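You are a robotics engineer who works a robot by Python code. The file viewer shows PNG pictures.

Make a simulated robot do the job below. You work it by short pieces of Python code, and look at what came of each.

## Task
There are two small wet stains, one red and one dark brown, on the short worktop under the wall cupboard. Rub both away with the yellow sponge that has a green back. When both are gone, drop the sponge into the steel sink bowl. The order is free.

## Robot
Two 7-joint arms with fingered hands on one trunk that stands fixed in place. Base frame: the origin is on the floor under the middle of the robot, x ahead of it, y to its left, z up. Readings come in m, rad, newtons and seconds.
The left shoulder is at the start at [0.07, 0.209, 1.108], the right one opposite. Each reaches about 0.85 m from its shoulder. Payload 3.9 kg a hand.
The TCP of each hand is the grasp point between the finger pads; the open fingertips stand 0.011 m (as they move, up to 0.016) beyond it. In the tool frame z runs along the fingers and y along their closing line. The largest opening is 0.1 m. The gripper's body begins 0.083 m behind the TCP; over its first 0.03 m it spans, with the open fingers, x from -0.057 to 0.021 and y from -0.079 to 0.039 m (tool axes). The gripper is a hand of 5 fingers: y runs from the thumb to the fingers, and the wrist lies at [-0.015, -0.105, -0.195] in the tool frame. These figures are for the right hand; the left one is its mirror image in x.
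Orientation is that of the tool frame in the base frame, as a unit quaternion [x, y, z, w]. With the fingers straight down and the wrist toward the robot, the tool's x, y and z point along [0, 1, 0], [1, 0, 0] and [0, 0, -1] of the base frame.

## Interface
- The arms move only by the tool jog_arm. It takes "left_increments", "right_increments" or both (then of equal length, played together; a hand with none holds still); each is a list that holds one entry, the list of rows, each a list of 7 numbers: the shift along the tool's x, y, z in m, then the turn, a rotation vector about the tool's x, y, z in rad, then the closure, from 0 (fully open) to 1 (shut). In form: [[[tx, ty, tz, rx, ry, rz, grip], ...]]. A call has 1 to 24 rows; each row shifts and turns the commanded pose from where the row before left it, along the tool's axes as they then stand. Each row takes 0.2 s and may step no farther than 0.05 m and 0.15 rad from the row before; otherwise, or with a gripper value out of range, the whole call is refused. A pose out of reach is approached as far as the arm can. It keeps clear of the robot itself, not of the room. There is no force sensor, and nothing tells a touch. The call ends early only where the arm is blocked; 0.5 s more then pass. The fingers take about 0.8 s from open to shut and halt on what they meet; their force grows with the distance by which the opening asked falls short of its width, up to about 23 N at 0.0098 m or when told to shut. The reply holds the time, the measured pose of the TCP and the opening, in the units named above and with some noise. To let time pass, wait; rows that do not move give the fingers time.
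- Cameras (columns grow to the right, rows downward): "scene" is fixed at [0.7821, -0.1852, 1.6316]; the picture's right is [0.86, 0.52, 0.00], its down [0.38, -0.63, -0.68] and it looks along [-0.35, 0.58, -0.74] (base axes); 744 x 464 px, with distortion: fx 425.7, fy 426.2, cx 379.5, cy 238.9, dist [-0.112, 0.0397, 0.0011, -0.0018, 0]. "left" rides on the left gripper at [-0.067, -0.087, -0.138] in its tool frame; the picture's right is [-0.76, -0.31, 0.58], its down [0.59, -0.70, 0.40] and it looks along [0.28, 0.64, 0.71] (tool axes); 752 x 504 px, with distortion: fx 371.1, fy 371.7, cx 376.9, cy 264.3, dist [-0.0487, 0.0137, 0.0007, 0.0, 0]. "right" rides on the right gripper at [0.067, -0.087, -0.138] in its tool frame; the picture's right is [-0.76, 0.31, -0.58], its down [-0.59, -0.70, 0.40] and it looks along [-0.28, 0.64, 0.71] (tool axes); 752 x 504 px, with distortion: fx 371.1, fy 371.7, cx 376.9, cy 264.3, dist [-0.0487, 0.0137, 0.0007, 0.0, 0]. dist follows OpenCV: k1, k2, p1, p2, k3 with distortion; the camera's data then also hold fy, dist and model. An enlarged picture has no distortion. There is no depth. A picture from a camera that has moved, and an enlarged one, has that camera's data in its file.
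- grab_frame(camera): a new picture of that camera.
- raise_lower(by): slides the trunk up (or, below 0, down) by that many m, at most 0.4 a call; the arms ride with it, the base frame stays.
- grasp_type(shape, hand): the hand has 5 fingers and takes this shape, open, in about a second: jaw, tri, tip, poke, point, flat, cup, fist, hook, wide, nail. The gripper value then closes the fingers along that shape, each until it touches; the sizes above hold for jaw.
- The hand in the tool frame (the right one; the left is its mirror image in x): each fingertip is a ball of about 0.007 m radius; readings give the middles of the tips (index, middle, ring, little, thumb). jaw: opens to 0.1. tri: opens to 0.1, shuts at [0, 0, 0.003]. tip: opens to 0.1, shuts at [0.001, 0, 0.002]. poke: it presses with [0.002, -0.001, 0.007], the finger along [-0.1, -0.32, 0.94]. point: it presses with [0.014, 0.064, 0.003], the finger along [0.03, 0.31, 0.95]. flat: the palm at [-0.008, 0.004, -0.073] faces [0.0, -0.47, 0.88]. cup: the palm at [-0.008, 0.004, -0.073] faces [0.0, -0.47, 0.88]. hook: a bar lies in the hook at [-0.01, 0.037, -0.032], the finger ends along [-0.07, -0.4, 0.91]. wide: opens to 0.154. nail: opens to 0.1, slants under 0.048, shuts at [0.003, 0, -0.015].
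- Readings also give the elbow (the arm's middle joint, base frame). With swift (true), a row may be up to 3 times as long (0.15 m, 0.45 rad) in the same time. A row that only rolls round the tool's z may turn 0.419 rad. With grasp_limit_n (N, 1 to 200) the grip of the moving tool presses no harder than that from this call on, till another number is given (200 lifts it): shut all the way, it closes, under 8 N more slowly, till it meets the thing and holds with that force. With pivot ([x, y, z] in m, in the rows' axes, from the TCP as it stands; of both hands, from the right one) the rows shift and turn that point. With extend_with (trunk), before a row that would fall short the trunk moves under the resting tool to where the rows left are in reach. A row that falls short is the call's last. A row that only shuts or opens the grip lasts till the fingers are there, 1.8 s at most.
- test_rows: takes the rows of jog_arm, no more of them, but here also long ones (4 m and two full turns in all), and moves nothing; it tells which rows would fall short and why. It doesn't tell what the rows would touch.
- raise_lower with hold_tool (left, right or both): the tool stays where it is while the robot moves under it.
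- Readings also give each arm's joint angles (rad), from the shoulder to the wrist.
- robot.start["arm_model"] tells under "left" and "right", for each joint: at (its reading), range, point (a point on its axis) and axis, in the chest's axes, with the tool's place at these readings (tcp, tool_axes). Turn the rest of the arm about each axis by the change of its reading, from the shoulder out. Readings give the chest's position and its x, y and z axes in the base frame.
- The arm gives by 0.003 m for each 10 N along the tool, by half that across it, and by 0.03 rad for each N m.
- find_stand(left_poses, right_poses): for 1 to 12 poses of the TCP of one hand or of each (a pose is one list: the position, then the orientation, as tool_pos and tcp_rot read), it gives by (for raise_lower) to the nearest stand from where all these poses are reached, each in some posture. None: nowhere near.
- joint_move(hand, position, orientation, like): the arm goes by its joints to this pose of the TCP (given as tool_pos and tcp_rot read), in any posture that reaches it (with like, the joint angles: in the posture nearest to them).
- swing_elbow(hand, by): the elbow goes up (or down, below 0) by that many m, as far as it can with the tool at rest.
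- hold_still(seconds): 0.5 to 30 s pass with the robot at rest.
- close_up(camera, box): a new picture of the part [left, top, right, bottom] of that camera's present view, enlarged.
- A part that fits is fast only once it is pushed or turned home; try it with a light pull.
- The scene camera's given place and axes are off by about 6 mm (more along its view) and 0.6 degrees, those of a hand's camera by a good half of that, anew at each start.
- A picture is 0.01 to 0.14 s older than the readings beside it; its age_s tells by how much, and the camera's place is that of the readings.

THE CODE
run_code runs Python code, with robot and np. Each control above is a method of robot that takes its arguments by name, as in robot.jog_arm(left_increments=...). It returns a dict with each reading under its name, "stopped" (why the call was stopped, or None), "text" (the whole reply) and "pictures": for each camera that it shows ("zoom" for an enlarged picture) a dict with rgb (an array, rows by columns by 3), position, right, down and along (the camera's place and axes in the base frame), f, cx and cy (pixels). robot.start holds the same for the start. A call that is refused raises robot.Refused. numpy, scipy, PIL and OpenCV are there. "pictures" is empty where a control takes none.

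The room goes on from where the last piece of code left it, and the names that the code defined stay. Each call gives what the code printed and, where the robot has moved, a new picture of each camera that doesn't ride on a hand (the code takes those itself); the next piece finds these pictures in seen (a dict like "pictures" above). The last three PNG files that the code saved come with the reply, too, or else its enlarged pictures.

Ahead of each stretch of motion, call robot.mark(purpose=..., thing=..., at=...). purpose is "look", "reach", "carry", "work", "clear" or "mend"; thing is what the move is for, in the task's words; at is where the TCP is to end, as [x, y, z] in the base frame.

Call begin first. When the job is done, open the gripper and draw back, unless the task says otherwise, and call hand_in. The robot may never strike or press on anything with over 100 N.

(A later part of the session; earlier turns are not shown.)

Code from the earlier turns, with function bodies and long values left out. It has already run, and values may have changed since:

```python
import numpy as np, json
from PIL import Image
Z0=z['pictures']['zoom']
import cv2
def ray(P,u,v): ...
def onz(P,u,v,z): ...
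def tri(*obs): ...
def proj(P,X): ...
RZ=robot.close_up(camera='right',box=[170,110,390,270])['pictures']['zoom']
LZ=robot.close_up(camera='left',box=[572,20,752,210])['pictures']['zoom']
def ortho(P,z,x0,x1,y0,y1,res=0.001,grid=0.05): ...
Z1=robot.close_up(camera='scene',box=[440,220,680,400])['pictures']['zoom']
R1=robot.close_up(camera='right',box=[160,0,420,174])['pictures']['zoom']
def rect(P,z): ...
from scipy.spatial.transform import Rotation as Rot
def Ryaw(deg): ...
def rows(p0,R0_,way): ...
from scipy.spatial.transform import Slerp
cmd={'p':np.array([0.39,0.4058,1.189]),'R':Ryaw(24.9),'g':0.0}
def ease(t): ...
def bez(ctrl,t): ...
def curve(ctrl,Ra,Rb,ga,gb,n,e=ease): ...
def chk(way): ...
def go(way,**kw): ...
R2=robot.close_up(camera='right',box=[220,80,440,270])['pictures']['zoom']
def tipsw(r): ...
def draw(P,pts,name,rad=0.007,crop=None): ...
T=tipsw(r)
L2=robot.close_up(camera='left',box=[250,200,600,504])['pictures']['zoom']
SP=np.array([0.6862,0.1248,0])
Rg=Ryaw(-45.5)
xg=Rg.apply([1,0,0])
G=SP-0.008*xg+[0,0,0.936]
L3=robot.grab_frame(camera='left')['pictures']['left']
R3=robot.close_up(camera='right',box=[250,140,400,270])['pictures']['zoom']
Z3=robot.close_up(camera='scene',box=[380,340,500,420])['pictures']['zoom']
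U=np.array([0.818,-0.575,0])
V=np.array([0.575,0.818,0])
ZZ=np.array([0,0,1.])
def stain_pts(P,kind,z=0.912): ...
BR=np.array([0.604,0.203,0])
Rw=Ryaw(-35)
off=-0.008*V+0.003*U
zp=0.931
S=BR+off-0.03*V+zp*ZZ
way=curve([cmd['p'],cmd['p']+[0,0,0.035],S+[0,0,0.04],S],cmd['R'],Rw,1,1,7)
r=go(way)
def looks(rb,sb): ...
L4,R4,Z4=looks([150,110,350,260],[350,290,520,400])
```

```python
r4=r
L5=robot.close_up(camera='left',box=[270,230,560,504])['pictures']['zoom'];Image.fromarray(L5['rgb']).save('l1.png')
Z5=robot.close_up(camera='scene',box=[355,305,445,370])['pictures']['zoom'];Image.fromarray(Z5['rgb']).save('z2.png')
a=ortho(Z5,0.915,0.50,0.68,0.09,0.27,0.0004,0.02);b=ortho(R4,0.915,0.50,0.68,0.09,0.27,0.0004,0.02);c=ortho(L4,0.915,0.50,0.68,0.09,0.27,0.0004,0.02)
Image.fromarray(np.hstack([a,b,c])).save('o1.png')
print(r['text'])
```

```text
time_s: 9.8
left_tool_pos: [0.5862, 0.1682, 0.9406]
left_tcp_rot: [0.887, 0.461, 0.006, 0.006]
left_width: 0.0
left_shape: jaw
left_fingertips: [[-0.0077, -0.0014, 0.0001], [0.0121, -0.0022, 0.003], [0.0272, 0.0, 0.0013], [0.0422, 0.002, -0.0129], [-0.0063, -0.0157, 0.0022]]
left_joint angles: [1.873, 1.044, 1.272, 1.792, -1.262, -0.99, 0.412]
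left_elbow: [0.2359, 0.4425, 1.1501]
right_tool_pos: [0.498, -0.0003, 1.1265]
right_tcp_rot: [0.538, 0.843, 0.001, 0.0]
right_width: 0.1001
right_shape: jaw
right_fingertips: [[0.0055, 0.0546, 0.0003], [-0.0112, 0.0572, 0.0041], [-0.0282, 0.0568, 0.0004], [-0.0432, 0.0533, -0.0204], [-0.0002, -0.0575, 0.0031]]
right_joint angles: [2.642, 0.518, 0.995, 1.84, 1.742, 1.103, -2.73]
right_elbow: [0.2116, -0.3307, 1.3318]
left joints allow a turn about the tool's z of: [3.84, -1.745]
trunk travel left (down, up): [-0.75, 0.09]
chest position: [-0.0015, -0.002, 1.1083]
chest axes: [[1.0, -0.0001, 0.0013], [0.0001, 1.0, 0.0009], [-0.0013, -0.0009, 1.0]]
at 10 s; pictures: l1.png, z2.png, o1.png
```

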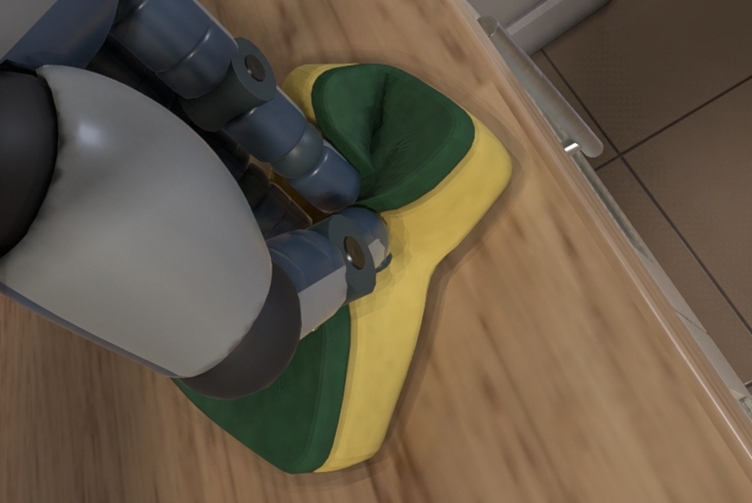

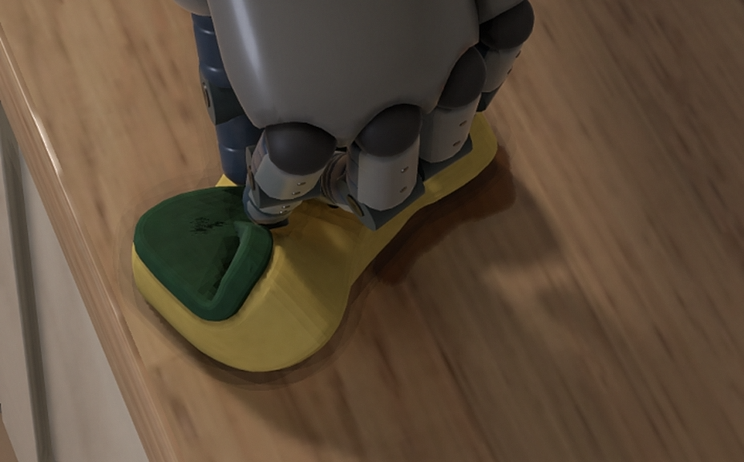

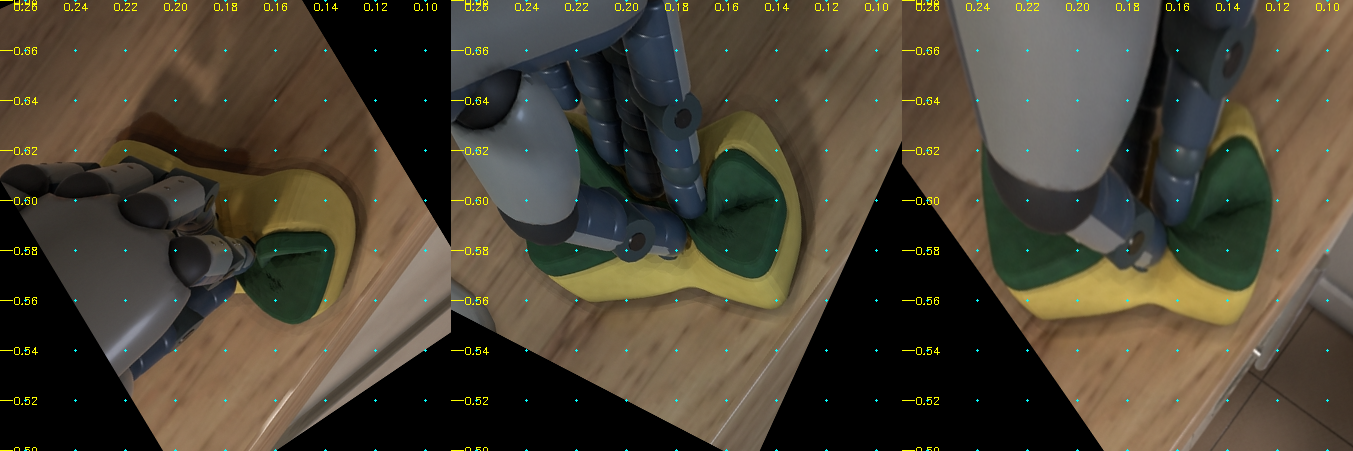

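```python
P1=np.array([0.5855,0.169,0.961])
robot.mark(purpose='mend',thing='yellow sponge with a green back (grip slipped)',at=P1.round(4).tolist())
way=curve([cmd['p'],P1],cmd['R'],cmd['R'],1,1,3)
r=go(way)
L6,R6,Z6=looks([150,130,320,260],[350,300,460,380])
```

```text
t 10.8 stopped None pos [0.5866, 0.1689, 0.9596] err [ 0.0011 -0.0001 -0.0014] roterr [0.    0.    0.001] w 0.0 elbow [0.2365, 0.444, 1.1532]
 tips [[-0.0077, -0.0014, 0.0001], [0.0121, -0.0022, 0.003], [0.0272, 0.0, 0.0013], [0.0422, 0.002, -0.0129], [-0.0063, -0.0157, 0.0022]] joints [1.874, 1.035, 1.323, 1.773, -1.21, -1.068, 0.422] chest [-0.0004, -0.001, 1.1115]
at 11 s; pictures: scene, l1.png, r2.png, z2.png
```

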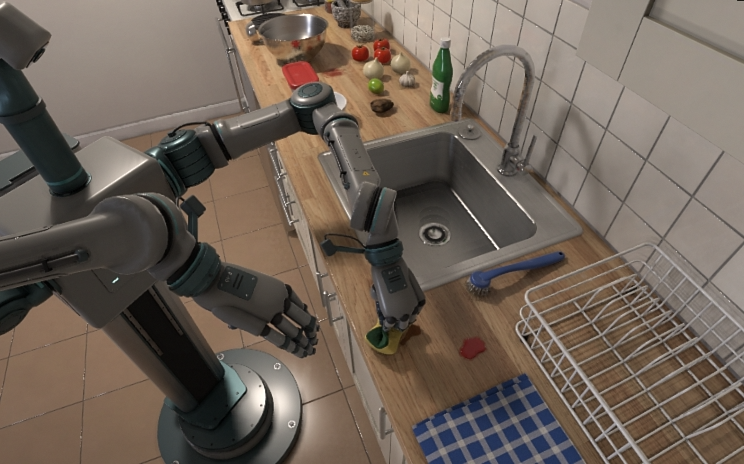

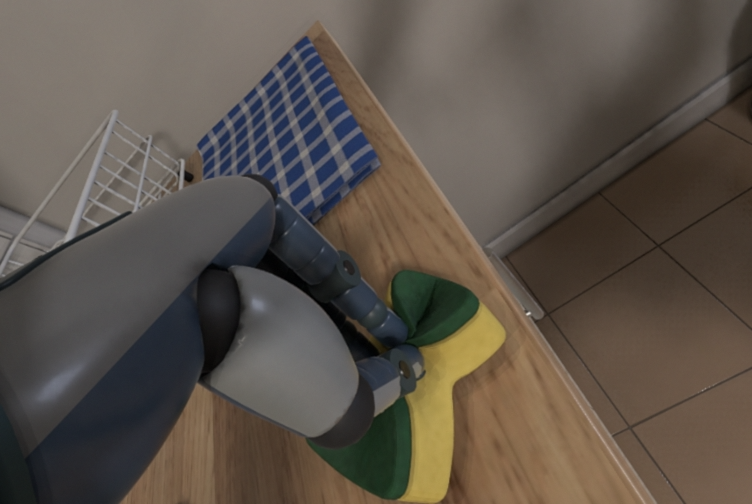

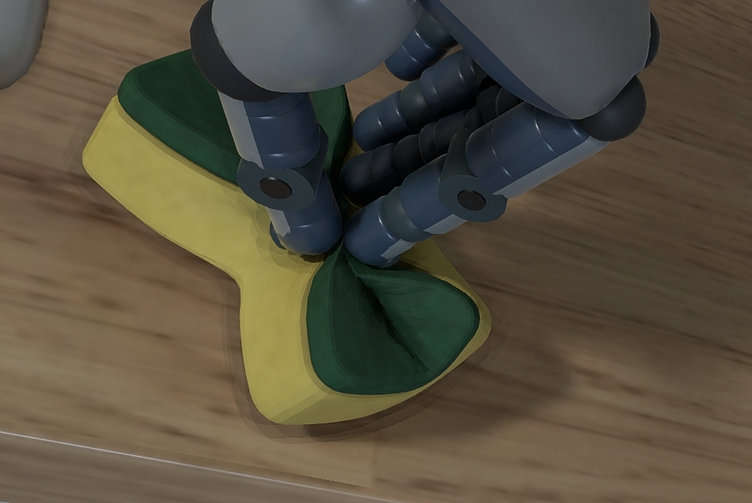

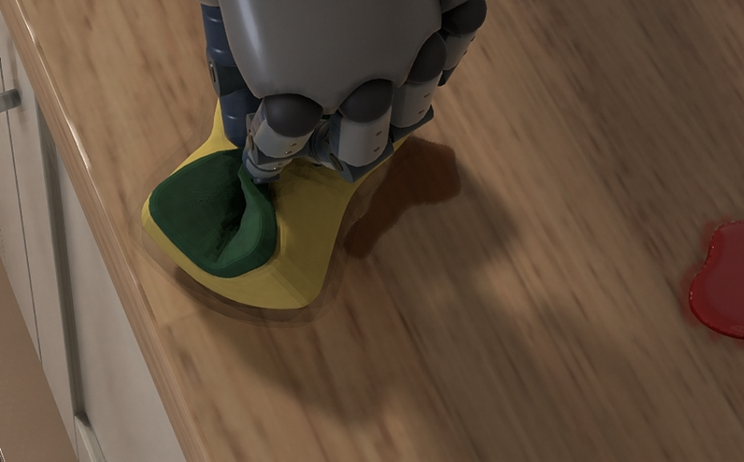

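```python
r6=r
L7=robot.close_up(camera='left',box=[270,230,560,504])['pictures']['zoom'];Image.fromarray(L7['rgb']).save('l1.png')
def tool(r,X): return Rot.from_quat(r['left_tcp_rot']).inv().apply(X-np.array(r['left_tool_pos']))
for nm,o in [('front thumb-side bottom',[(L6,506,340),(R6,268,421)]),('same w scene',[(L6,506,340),(R6,268,421),(Z6,143,218)]),
             ('waist',[(L6,455,384),(R6,238,280)]),('back thumb-side',[(L6,445,497),(R6,84,165)]),('front finger-side',[(R6,491,325),(Z6,312,305)])]:
    X,e=tri(*o);print(nm,X.round(4),np.round(e,4),tool(r,X).round(4))
a=ortho(Z6,0.912,0.52,0.68,0.10,0.26,0.0004,0.02);b=ortho(Z0,0.912,0.52,0.68,0.10,0.26,0.0004,0.02);c=ortho(R6,0.912,0.52,0.68,0.10,0.26,0.0004,0.02)
Image.fromarray(np.hstack([b,a,c])).save('o1.png')
```

```text
front thumb-side bottom [0.5512 0.1436 0.9213] [0.0026 0.0026] [-0.041  -0.0144  0.0383]
same w scene [0.5517 0.1438 0.9207] [0.0027 0.0025 0.0004] [-0.0406 -0.0142  0.0389]
waist [0.5557 0.1726 0.9417] [0.0022 0.0022] [-0.0147 -0.0274  0.0179]
back thumb-side [0.5415 0.2148 0.9368] [0.0023 0.0023] [ 0.0116 -0.0633  0.0228]
front finger-side [0.6183 0.1417 0.933 ] [0.0014 0.0014] [-0.0041  0.0416  0.0266]
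at 11 s; pictures: l1.png, o1.png
```

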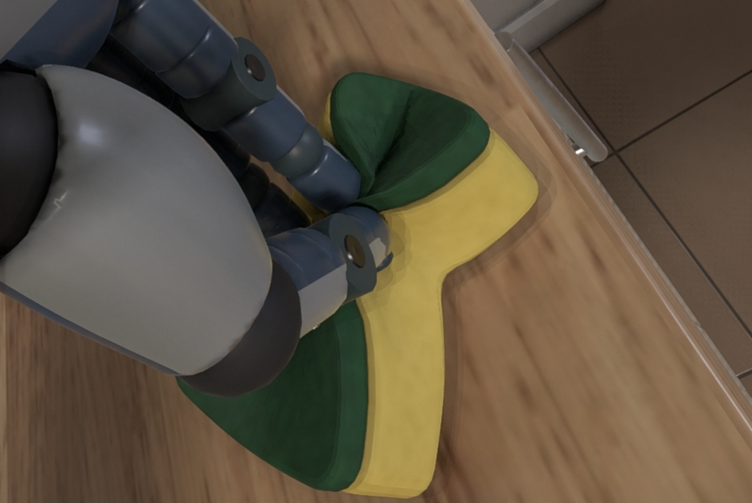

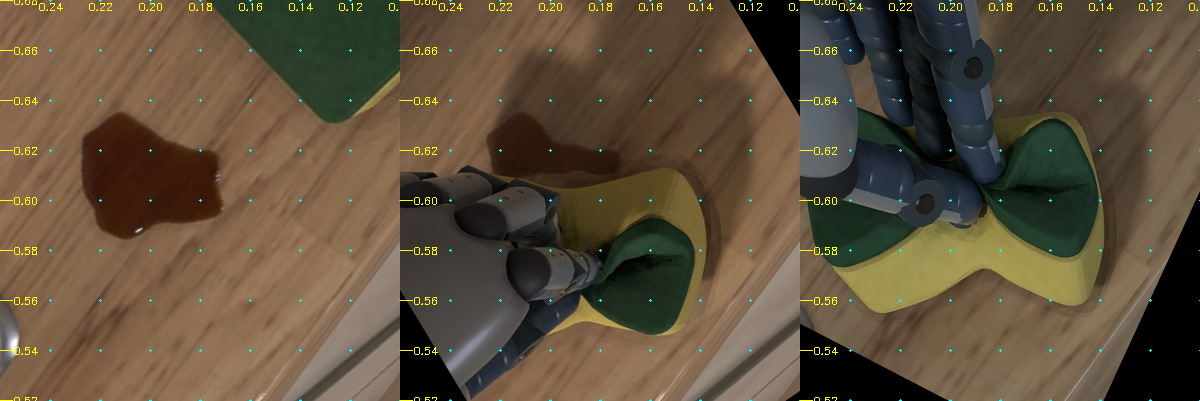

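```python
off=np.array([-0.001,-0.010,0]);zp=0.940
def C(x,y,z=None): return np.array([x,y,zp if z is None else z])+off
def seg(a,b,n,R=None):
    R=R or Rw
    return [(a+(b-a)*(0.5*(i/n)+0.5*(0.5-0.5*np.cos(np.pi*i/n))),R,1.0) for i in range(1,n+1)]
A=C(0.595,0.197);B=C(0.640,0.203);E=C(0.675,0.212)
way=curve([cmd['p'],A+[0,0,0.015],A],cmd['R'],Rw,1,1,3)+seg(A,B,3)+seg(B,A,3)+seg(A,B,3)+seg(B,A,3)+seg(A,E,5)
chk(way)
robot.mark(purpose='work',thing='dark brown stain, rubbed with the yellow sponge',at=E.round(4).tolist())
r=go(way)
L8,R8,Z8=looks([150,100,350,250],[360,295,520,395])
```

```text
n 20 max step 0.0207 max turn 0.0
every row is in reach
left fingertips at the last pose, as now bent (base frame): [[0.67, 0.197, 0.939], [0.68, 0.213, 0.936], [0.69, 0.224, 0.938], [0.701, 0.236, 0.952], [0.658, 0.206, 0.937]]
t 15.1 stopped None pos [0.6721, 0.1997, 0.9445] err [-0.0019 -0.0023  0.0045] roterr [ 0.001 -0.006  0.001] w 0.0 elbow [0.2848, 0.3997, 1.1429]
 tips [[-0.0077, -0.0014, 0.0001], [0.0112, -0.0054, 0.0023], [0.026, -0.0001, 0.0009], [0.0422, 0.002, -0.0129], [-0.0063, -0.0157, 0.0022]] joints [1.758, 0.826, 1.367, 1.312, -1.033, -1.056, 0.103] chest [-0.0025, -0.0001, 1.1107]
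at 18 s; pictures: scene, l1.png, r2.png, z2.png
```

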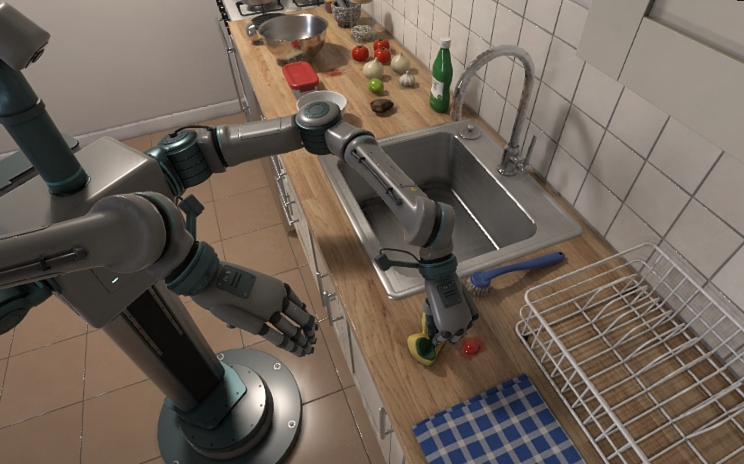

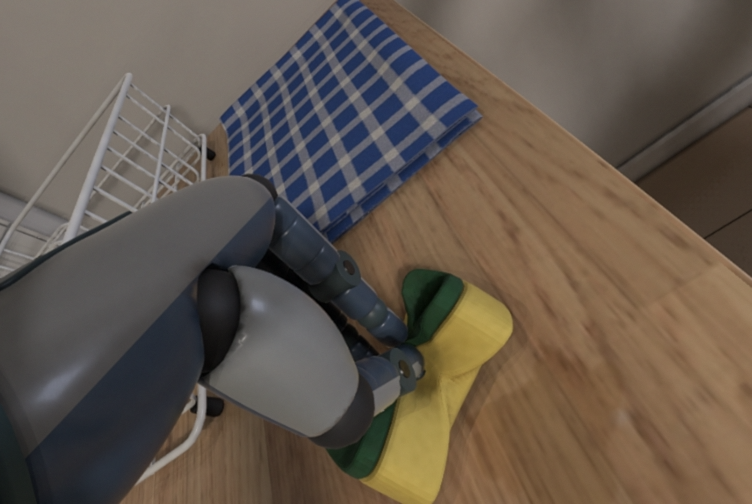

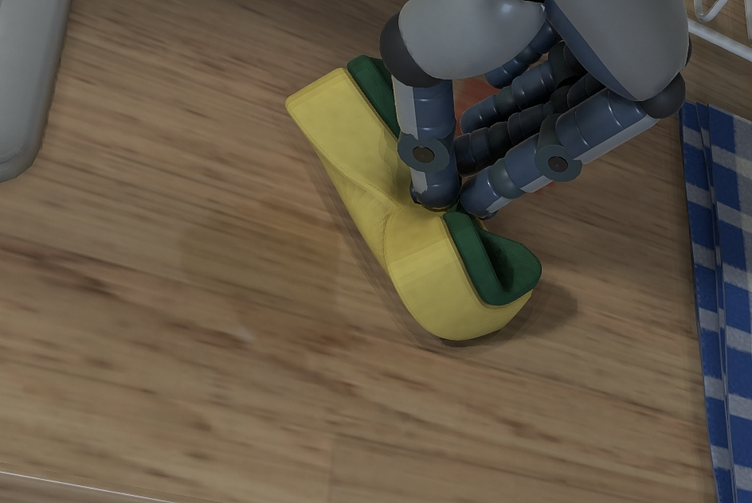

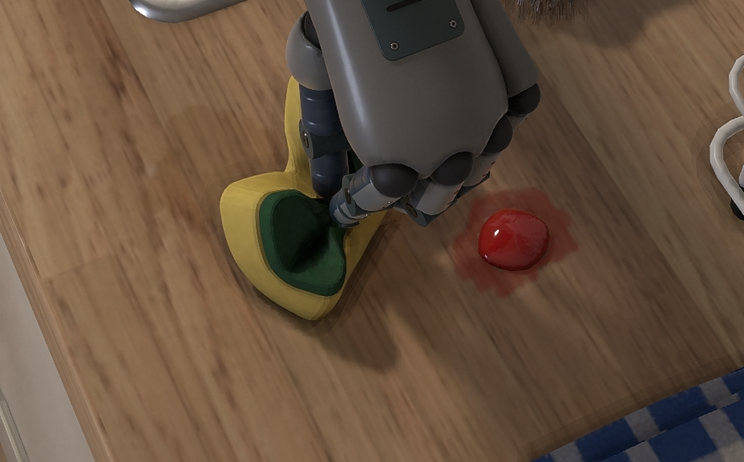

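```python
def enh(im,k=3.0):
    f=im.astype(float);m=np.median(f.reshape(-1,3),0)
    return np.clip((f-m)*k+m*(130/m.mean()),0,255).astype(np.uint8)
def chroma(im,k=900):
    f=cv2.GaussianBlur(im.astype(np.float32),(0,0),3)+1
    c=np.log(f[...,0]/f[...,2]);c-=np.median(c)
    return np.repeat(np.clip(128+k*c*0.6,0,255).astype(np.uint8)[...,None],3,2)
R9=robot.close_up(camera='right',box=[170,140,270,220])['pictures']['zoom']
Z9=robot.close_up(camera='scene',box=[360,300,460,365])['pictures']['zoom']
L9=robot.close_up(camera='left',box=[450,300,752,504])['pictures']['zoom']
bx=(0.55,0.69,0.14,0.28)
ims=[ortho(P,0.912,*bx,0.0004,0) for P in (RZ,R9,Z9,L9)]
Image.fromarray(np.vstack([np.hstack([ortho(P,0.912,*bx,0.0004,0.02) for P in (RZ,R9,Z9,L9)]),np.hstack([enh(i) for i in ims]),np.hstack([chroma(i) for i in ims])])).save('o1.png')
Image.fromarray(R9['rgb']).save('r2.png')
```

```text
code15:4: RuntimeWarning: divide by zero encountered in scalar divide
  return np.clip((f-m)*k+m*(130/m.mean()),0,255).astype(np.uint8)
code15:4: RuntimeWarning: invalid value encountered in multiply
  return np.clip((f-m)*k+m*(130/m.mean()),0,255).astype(np.uint8)
code15:4: RuntimeWarning: invalid value encountered in cast
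  return np.clip((f-m)*k+m*(130/m.mean()),0,255).astype(np.uint8)
at 23 s; pictures: o1.png, r2.png
```

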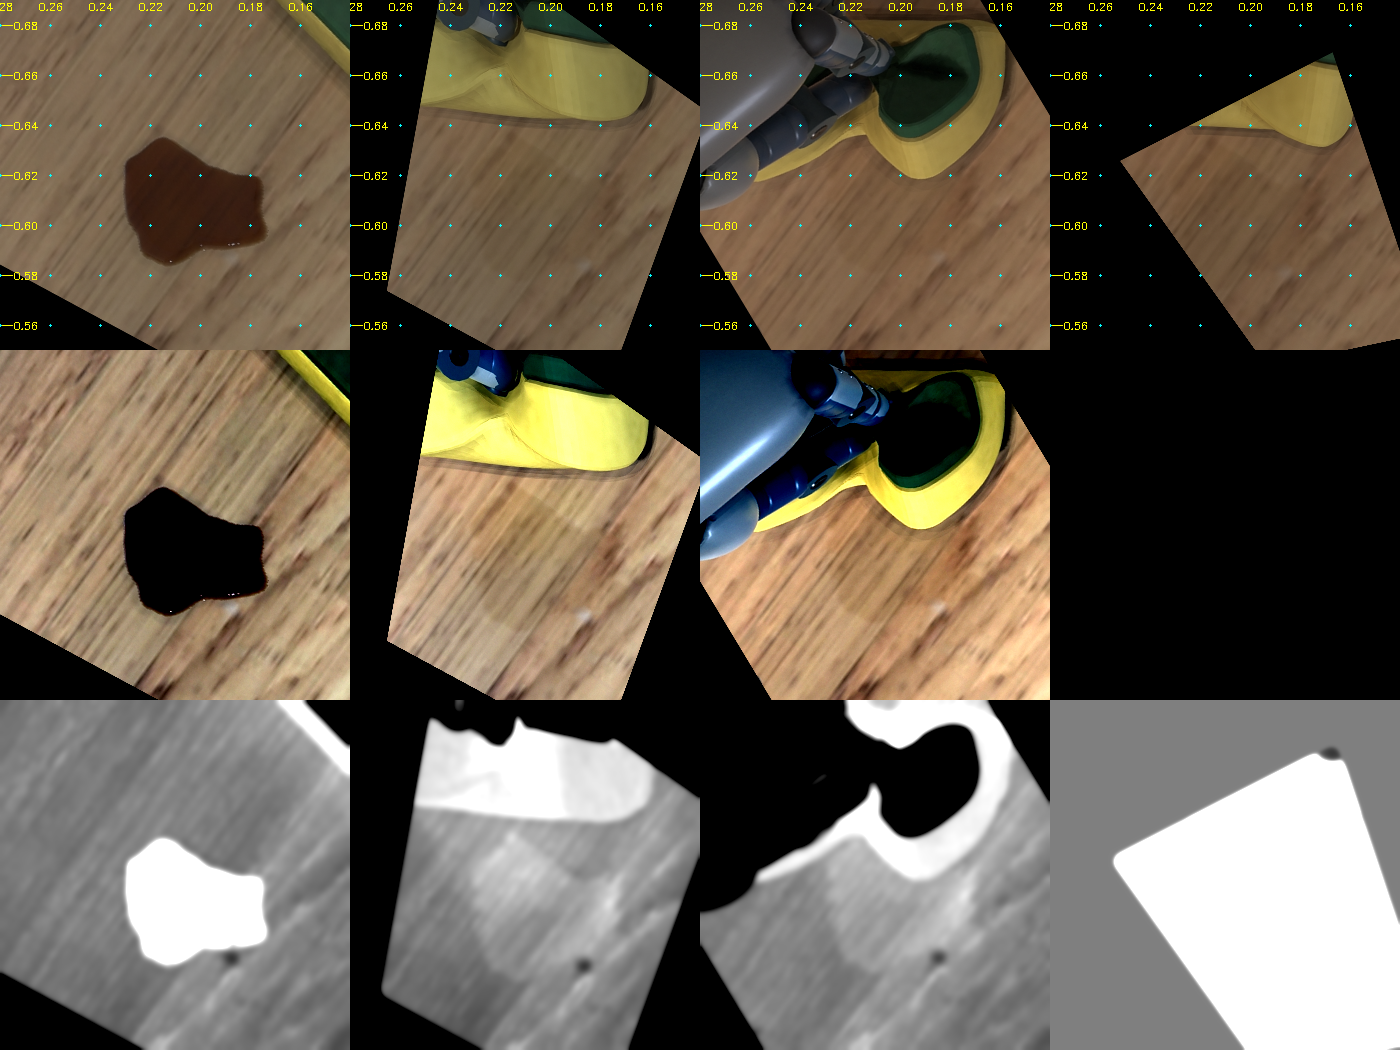

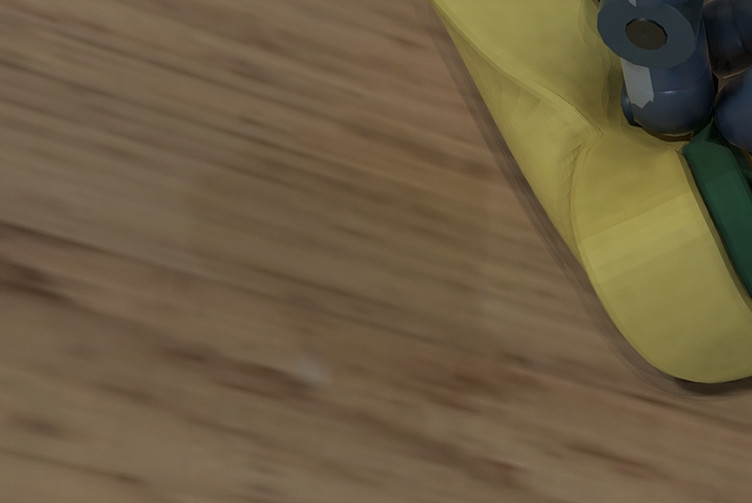

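```python
def plane(P,a,b):
    o,r1=ray(P,*a);_,r2=ray(P,*b);n=np.cross(r1,r2);return o,n/np.linalg.norm(n)
for nm,P,pts in (('scene',Z1,[(300,230),(400,362)]),('right',R1,[(560,115),(700,199)]),('left',L8,[(126,85),(75,228)])):
    for z in (1.01,1.02,1.03,1.04):
        print(nm,z,[(round(float(onz(P,*p,z)@U),3),round(float(onz(P,*p,z)@V),3)) for p in pts])
print('towel u',[round(float(onz(L8,*p,0.914)@U),3) for p in [(481,118),(335,240)]])
Z10=robot.close_up(camera='scene',box=[440,320,510,375])['pictures']['zoom']
Image.fromarray(ortho(Z10,0.912,0.68,0.79,0.18,0.29,0.0002,0.02)).save('o1.png')
```

```text
scene 1.01 [(0.494, 0.71), (0.6, 0.706)]
scene 1.02 [(0.498, 0.704), (0.602, 0.699)]
scene 1.03 [(0.502, 0.697), (0.605, 0.693)]
scene 1.04 [(0.506, 0.691), (0.607, 0.686)]
right 1.01 [(0.52, 0.749), (0.611, 0.75)]
right 1.02 [(0.512, 0.73), (0.599, 0.73)]
right 1.03 [(0.503, 0.71), (0.587, 0.711)]
right 1.04 [(0.495, 0.69), (0.576, 0.691)]
left 1.01 [(1.127, 0.818), (0.716, 0.809)]
left 1.02 [(1.019, 0.772), (0.666, 0.764)]
left 1.03 [(0.912, 0.726), (0.615, 0.719)]
left 1.04 [(0.804, 0.68), (0.564, 0.674)]
towel u [0.546, 0.545]
at 26 s; pictures: o1.png
```

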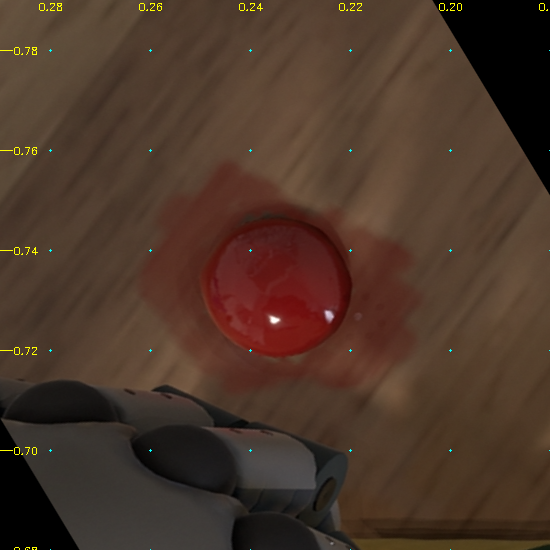

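```python
def loops(c,d,a,b,n0,n,per=6,z=0.940):
    d=np.array([d[0],d[1],0.]);d/=np.linalg.norm(d);e=np.array([d[1],-d[0],0])
    c=np.array([c[0],c[1],z])
    return [(c+a*d*np.sin(2*np.pi*i/per)+b*e*np.cos(2*np.pi*i/per),Rw,1.0) for i in np.arange(n0,n0+n)]
cR=(0.732,0.213)
lp=loops(cR,(0.1,1),0.031,0.010,0.5,38)
print('v max',max(p[0]@V for p in lp),'u max',max(p[0]@U for p in lp))
w1=[(np.array([0.694,0.208,0.940]),Rw,1.),(np.array([0.720,0.214,0.940]),Rw,1.)]+lp[:20]
chk(w1)
robot.mark(purpose='work',thing='red stain, rubbed with the yellow sponge',at=[0.732,0.213,0.94])
r=go(w1)
L=robot.grab_frame(camera='left')['pictures']['left'];Image.fromarray(L['rgb']).save('l1.png')
R=robot.close_up(camera='right',box=[220,80,370,200])['pictures']['zoom'];Image.fromarray(R['rgb']).save('r2.png')
Z=robot.close_up(camera='scene',box=[410,290,550,390])['pictures']['zoom'];Image.fromarray(Z['rgb']).save('z2.png')
```

```text
v max 0.6221398068608941 u max 0.4915143226085585
n 22 max step 0.031 max turn 0.0
every row is in reach
left fingertips at the last pose, as now bent (base frame): [[0.731, 0.239, 0.939], [0.738, 0.256, 0.937], [0.751, 0.267, 0.938], [0.762, 0.278, 0.952], [0.72, 0.248, 0.937]]
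t 32.5 stopped None pos [0.7366, 0.2426, 0.9385] err [ 0.0015 -0.0012 -0.0015] roterr [-0.004 -0.002  0.002] w 0.0 elbow [0.3196, 0.3518, 1.1281]
 tips [[-0.0067, 0.0029, 0.001], [0.0102, -0.0077, 0.0005], [0.026, -0.0001, 0.0009], [0.0422, 0.002, -0.0129], [-0.0021, -0.0079, -0.001]] joints [1.663, 0.611, 1.459, 0.801, -0.853, -1.175, -0.19] chest [-0.001, -0.0004, 1.1065]
at 35 s; pictures: scene, l1.png, r2.png, z2.png
```

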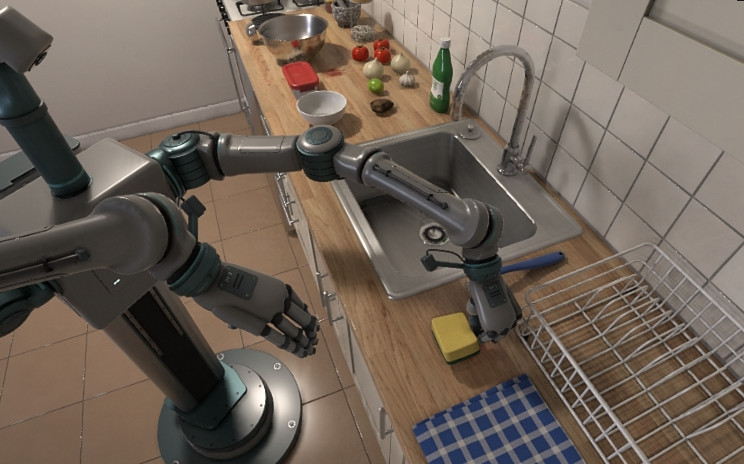

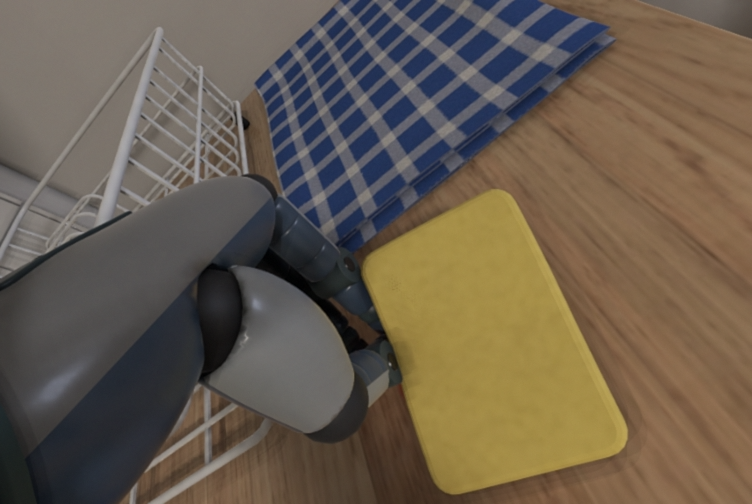

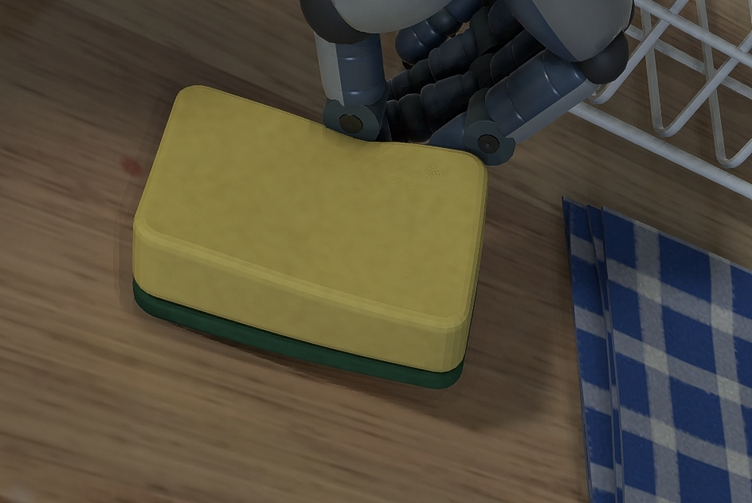

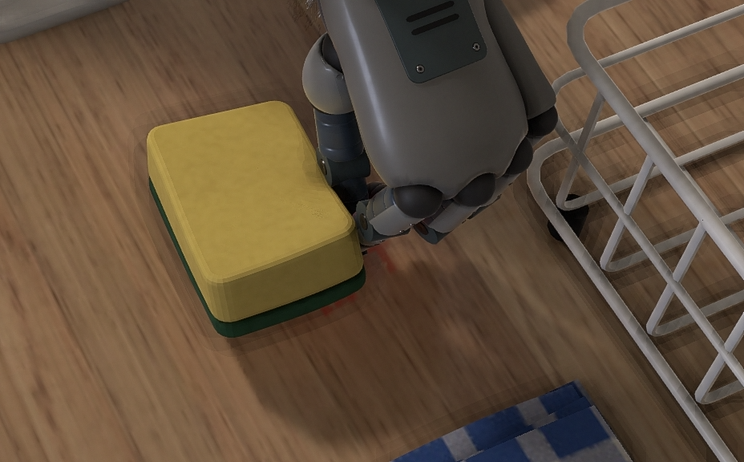

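```python
L11,R11,Z11,r11=L,R,Z,r
for nm,o in [('near-right',[(L,503,191),(R,465,324),(Z,215,279)]),('near-left',[(L,625,440),(R,138,222),(Z,150,132)]),
             ('far-left',[(L,445,491),(R,187,88),(Z,280,102)]),('far-right',[(L,364,261),(R,484,158),(Z,353,228)]),
             ('near-right bottom',[(R,453,388),(Z,227,337)])]:
    X,e=tri(*o);print(nm,X.round(4),np.round(e,4),'uv',round(X@U,3),round(X@V,3),tool(r,X).round(4))
print('spot',onz(R,131,166,0.912))
Lz=robot.close_up(camera='left',box=[270,230,470,420])['pictures']['zoom'];Image.fromarray(Lz['rgb']).save('l1.png')
Zz=robot.close_up(camera='scene',box=[450,310,520,365])['pictures']['zoom'];Image.fromarray(Zz['rgb']).save('z2.png')
Rz=robot.close_up(camera='right',box=[230,80,330,150])['pictures']['zoom'];Image.fromarray(Rz['rgb']).save('r2.png')
print(tipsw(r))
```

```text
near-right [0.6994 0.1743 0.9638] [0.0043 0.0032 0.002 ] uv 0.472 0.545 [-0.0773  0.009  -0.0251]
near-left [0.642  0.2369 0.9403] [0.0047 0.003  0.0044] uv 0.389 0.563 [-0.0591 -0.0741 -0.002 ]
far-left [0.6849 0.2805 0.9374] [0.0044 0.0033 0.0025] uv 0.399 0.623 [ 0.0012 -0.0641  0.0009]
far-right [0.7384 0.2187 0.9719] [0.0026 0.0034 0.0017] uv 0.478 0.604 [-0.0185  0.0153 -0.0333]
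near-right bottom [0.7126 0.1702 0.9354] [0.0013 0.0013] uv 0.485 0.549 [-0.073   0.022   0.0033]
spot [0.67608483 0.27796676 0.912     ]
[[0.73511838 0.23544811 0.93752264]
 [0.73617259 0.25537103 0.93795389]
 [0.75148058 0.26391875 0.93755176]
 [0.76249434 0.27600873 0.95132926]
 [0.72892869 0.24543173 0.93947583]]
at 40 s; pictures: l1.png, z2.png, r2.png
```

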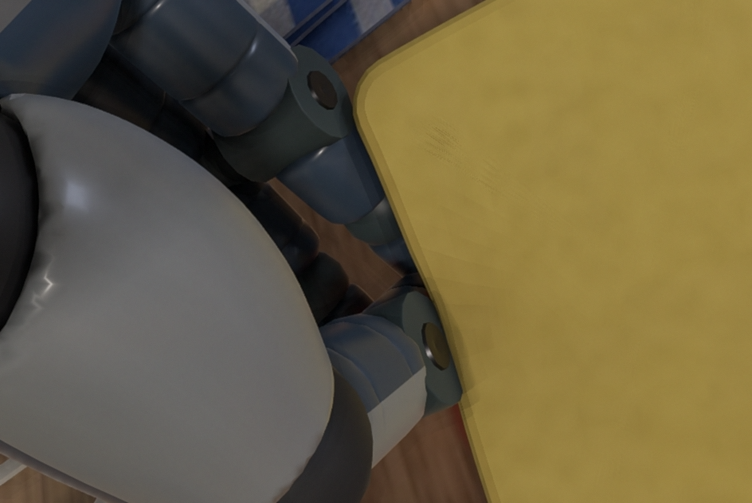

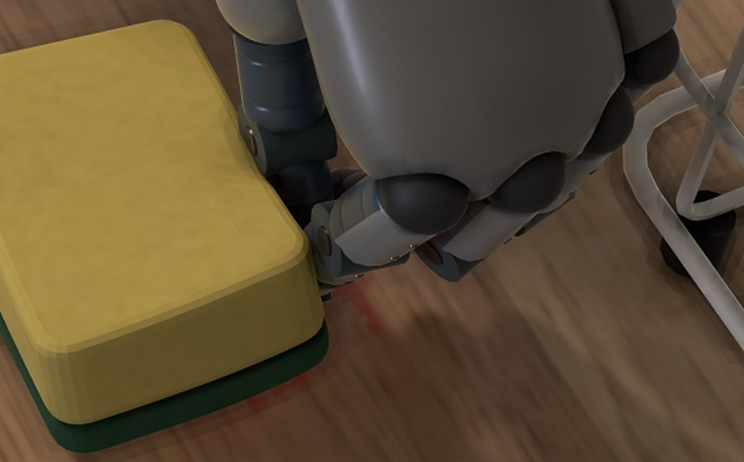

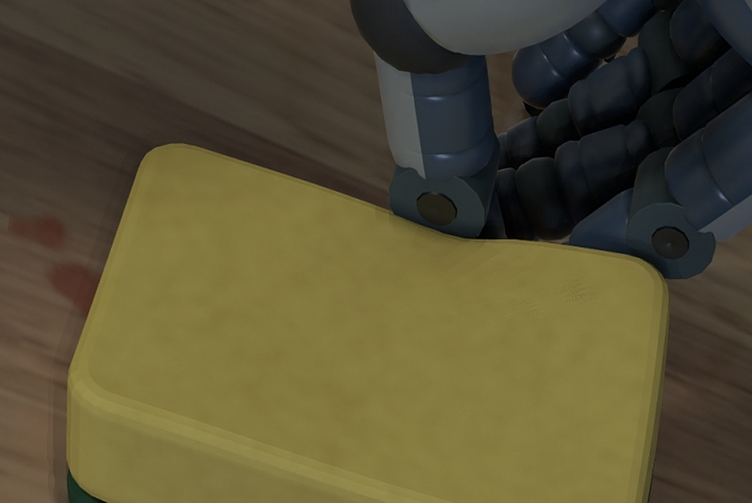

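```python
p0=cmd['p'].copy()
Rn=Ryaw(40)
P2=p0-0.008*V+[0,0,0.022]
H=np.array([0.688,0.220,1.0])
w=[(p0,Rw,0.8),(p0,Rw,0.55),(p0-0.001*V+[0,0,0.003],Rw,0.35),(p0-0.003*V+[0,0,0.011],Rw,0.25),(P2,Rw,0.2)]
P3=p0-0.03*V+[0,0,0.05]
w2=[(p0-0.017*V+[0,0,0.038],Rw,0.18)]
ctrl=[w2[0][0],p0-0.045*V+[0,0,0.062],H]
sl=Slerp([0,1],Rot.concatenate([Rw,Rn]))
n=11
for i in range(1,n+1):
    t=i/n;f=0.6*t+0.4*(t*t*(3-2*t))
    w2.append((bez(ctrl,1-(1-t)**2),sl(f),0.18-0.08*t))
chk(w+w2)
# clearance of the hand's box corner to the rack rim
print([round(max((p+R.apply([x,y,0]))@V for x in(-0.024,0.058) for y in (-0.068,0.06)),3) for p,R,g in w+w2])
robot.mark(purpose='mend',thing='yellow sponge with a green back (rolled over in the grip; let go to grip anew)',at=H.round(4).tolist())
r=go(w+w2[:1])
L,R,Z=looks([210,80,370,200],[400,290,550,390])
```

```text
n 17 max step 0.0184 max turn 0.143
every row is in reach
left fingertips at the last pose, as now bent (base frame): [[0.696, 0.217, 0.998], [0.676, 0.222, 0.999], [0.671, 0.24, 0.998], [0.663, 0.254, 1.012], [0.684, 0.213, 1.0]]
[np.float64(0.68), np.float64(0.68), np.float64(0.679), np.float64(0.677), np.float64(0.672), np.float64(0.663), np.float64(0.659), np.float64(0.658), np.float64(0.658), np.float64(0.659), np.float64(0.66), np.float64(0.661), np.float64(0.66), np.float64(0.658), np.float64(0.655), np.float64(0.652), np.float64(0.648)]
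t 43.7 stopped None pos [0.7249, 0.23, 0.9767] err [-0.0004  0.0001 -0.0013] roterr [-0.004 -0.     0.002] w 0.0821 elbow [0.3131, 0.3563, 1.1459]
 tips [[-0.006, 0.0472, 0.001], [0.0109, 0.0475, 0.0044], [0.0286, 0.0475, -0.0001], [0.0428, 0.0469, -0.0168], [0.0003, -0.0494, 0.0032]] joints [1.751, 0.644, 1.426, 0.901, -0.852, -1.211, -0.091] chest [-0.0012, -0.0006, 1.1065]
at 44 s; pictures: scene, l1.png, r2.png, z2.png
```

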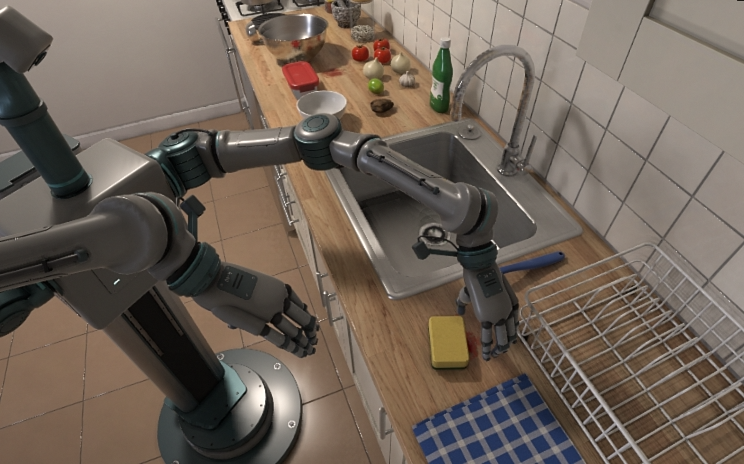

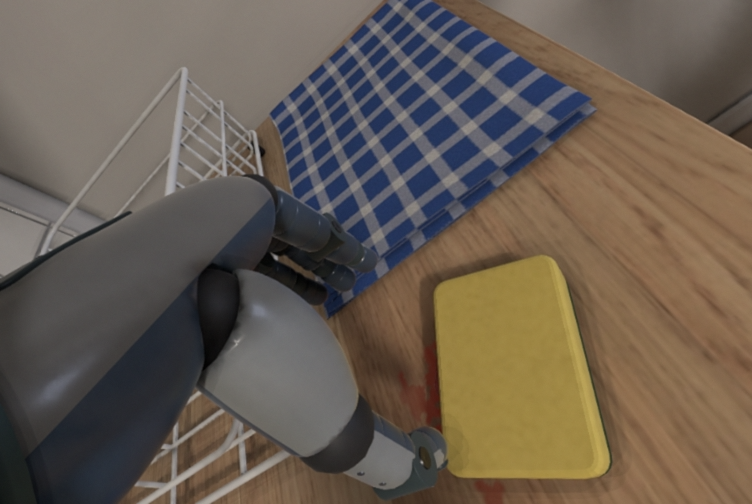

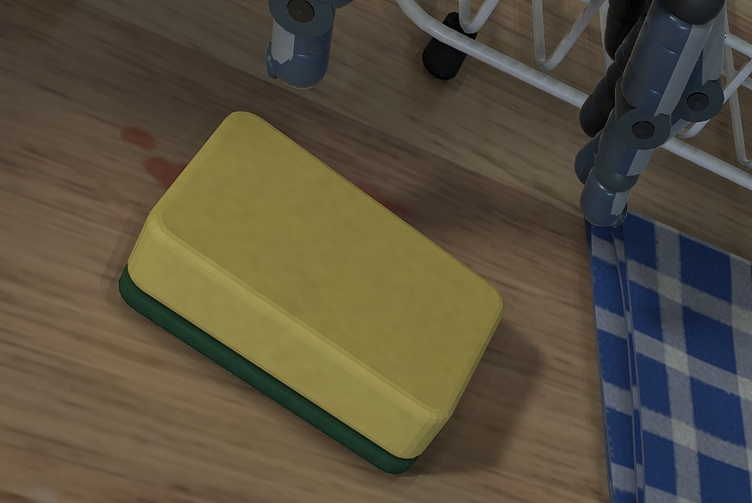

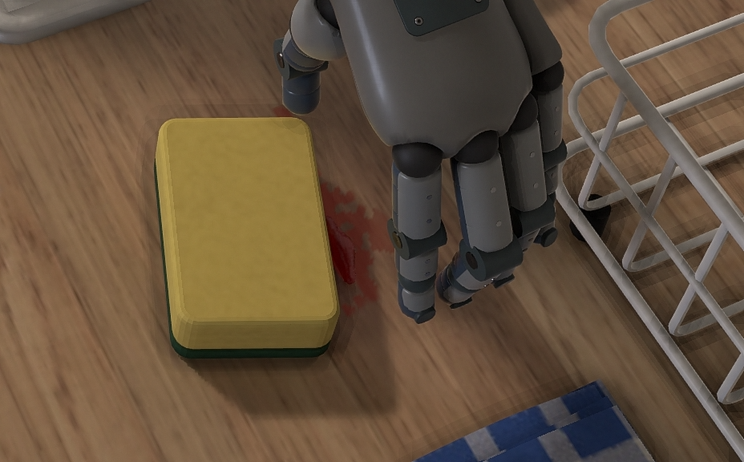

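```python
L,R,Z=looks([210,80,370,200],[400,290,550,390])
L12,R12,Z12=L,R,Z
bx=(0.61,0.78,0.13,0.31)
Image.fromarray(np.hstack([ortho(P,0.942,*bx,0.0004,0.02) for P in (L,R,Z)])).save('l1.png')
```

```text
at 44 s; pictures: r2.png, z2.png, l1.png
```

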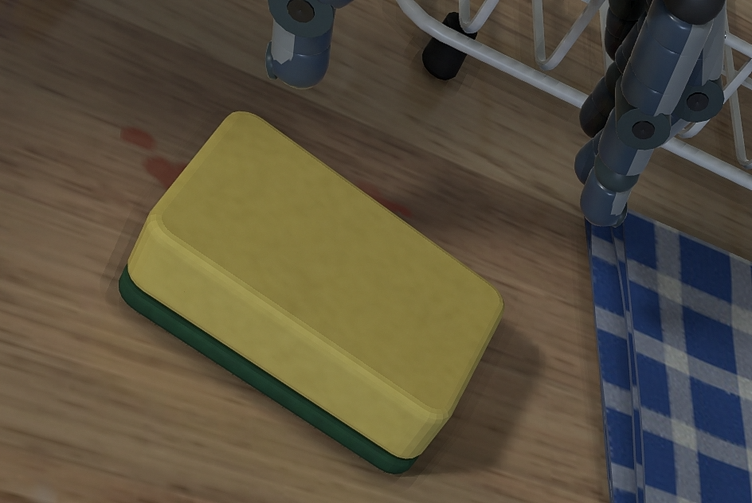

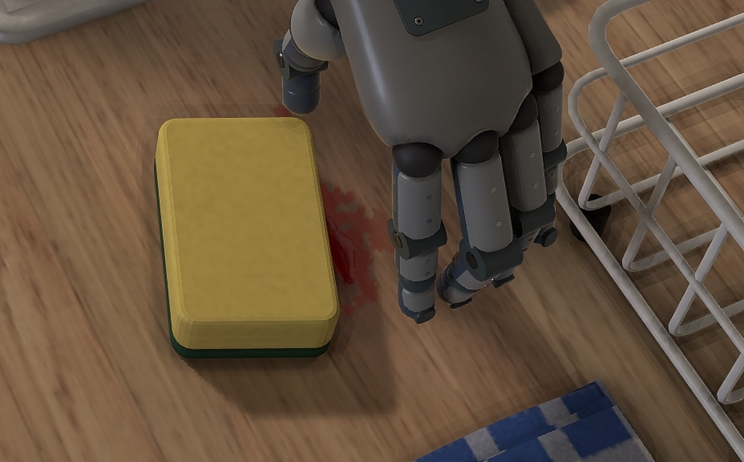

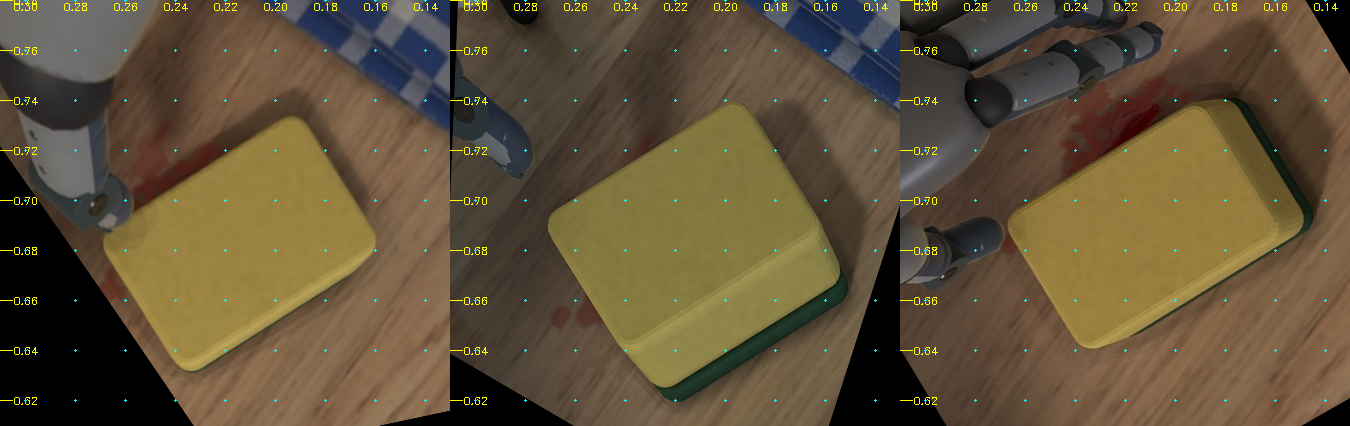

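```python
SP=np.array([0.6858,0.2145,0]);Rg=Ryaw(32);xg=Rg.apply([1,0,0])
G=SP-0.008*xg+[0,0,0.9305]
p0=cmd['p'].copy()
sl=Slerp([0,1],Rot.concatenate([cmd['R'],Rg]))
w=[];n=10
H=G+[0,0,0.045]
for i in range(1,n+1):
    t=i/n;f=0.6*t+0.4*(t*t*(3-2*t))
    w.append((bez([p0,H+[0,0,0.02],H],1-(1-t)**1.6),sl(f),0.18-0.08*t))
w+=[(G+[0,0,0.03],Rg,0.1),(G+[0,0,0.014],Rg,0.1),(G+[0,0,0.004],Rg,0.1),(G,Rg,0.1),(G,Rg,0.52)]
chk(w)
print([round(float(max((p+R.apply([x,y,0]))@V for x in(-0.024,0.058) for y in (-0.068,0.063))),3) for p,R,g in w])
# reach for the later strokes
def uv(u,v,z=0.929): return u*U+v*V+z*ZZ
for yw in (45,55):
    print(yw);chk(w+[(uv(0.495,0.622),Ryaw(yw),0.52),(uv(0.41,0.622),Ryaw(yw),0.52),(uv(0.38,0.51),Ryaw(yw),0.52)])
robot.mark(purpose='mend',thing='yellow sponge with a green back (grip anew, deeper)',at=G.round(4).tolist())
r=go(w,grasp_limit_n=14)
L,R,Z=looks([210,100,370,220],[400,300,530,390])
```

```text
n 15 max step 0.016 max turn 0.139
every row is in reach
left fingertips at the last pose, as now bent (base frame): [[0.734, 0.228, 0.928], [0.725, 0.242, 0.926], [0.717, 0.257, 0.93], [0.708, 0.269, 0.947], [0.649, 0.182, 0.927]]
[0.657, 0.654, 0.654, 0.654, 0.654, 0.654, 0.653, 0.651, 0.649, 0.647, 0.647, 0.647, 0.647, 0.647, 0.647]
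45
n 18 max step 0.1159 max turn 0.227
every row is in reach
left fingertips at the last pose, as now bent (base frame): [[0.643, 0.228, 0.926], [0.631, 0.24, 0.924], [0.619, 0.252, 0.928], [0.608, 0.262, 0.945], [0.57, 0.164, 0.925]]
55
n 18 max step 0.1159 max turn 0.401
every row is in reach
left fingertips at the last pose, as now bent (base frame): [[0.637, 0.234, 0.926], [0.623, 0.244, 0.924], [0.61, 0.254, 0.928], [0.597, 0.262, 0.945], [0.577, 0.159, 0.925]]
t 47.8 stopped None pos [0.6905, 0.2076, 0.929] err [ 0.0005 -0.0001 -0.0015] roterr [-0.004 -0.003  0.001] w 0.0525 elbow [0.314, 0.3387, 1.198]
 tips [[-0.0058, 0.031, 0.0045], [0.0109, 0.0319, 0.0044], [0.0278, 0.0302, 0.0008], [0.043, 0.0303, -0.012], [-0.0004, -0.0356, 0.0026]] joints [2.005, 0.543, 0.948, 1.356, -1.41, -1.326, 1.808] chest [-0.0004, -0.0007, 1.109]
at 49 s; pictures: scene, l1.png, r2.png, z2.png
```

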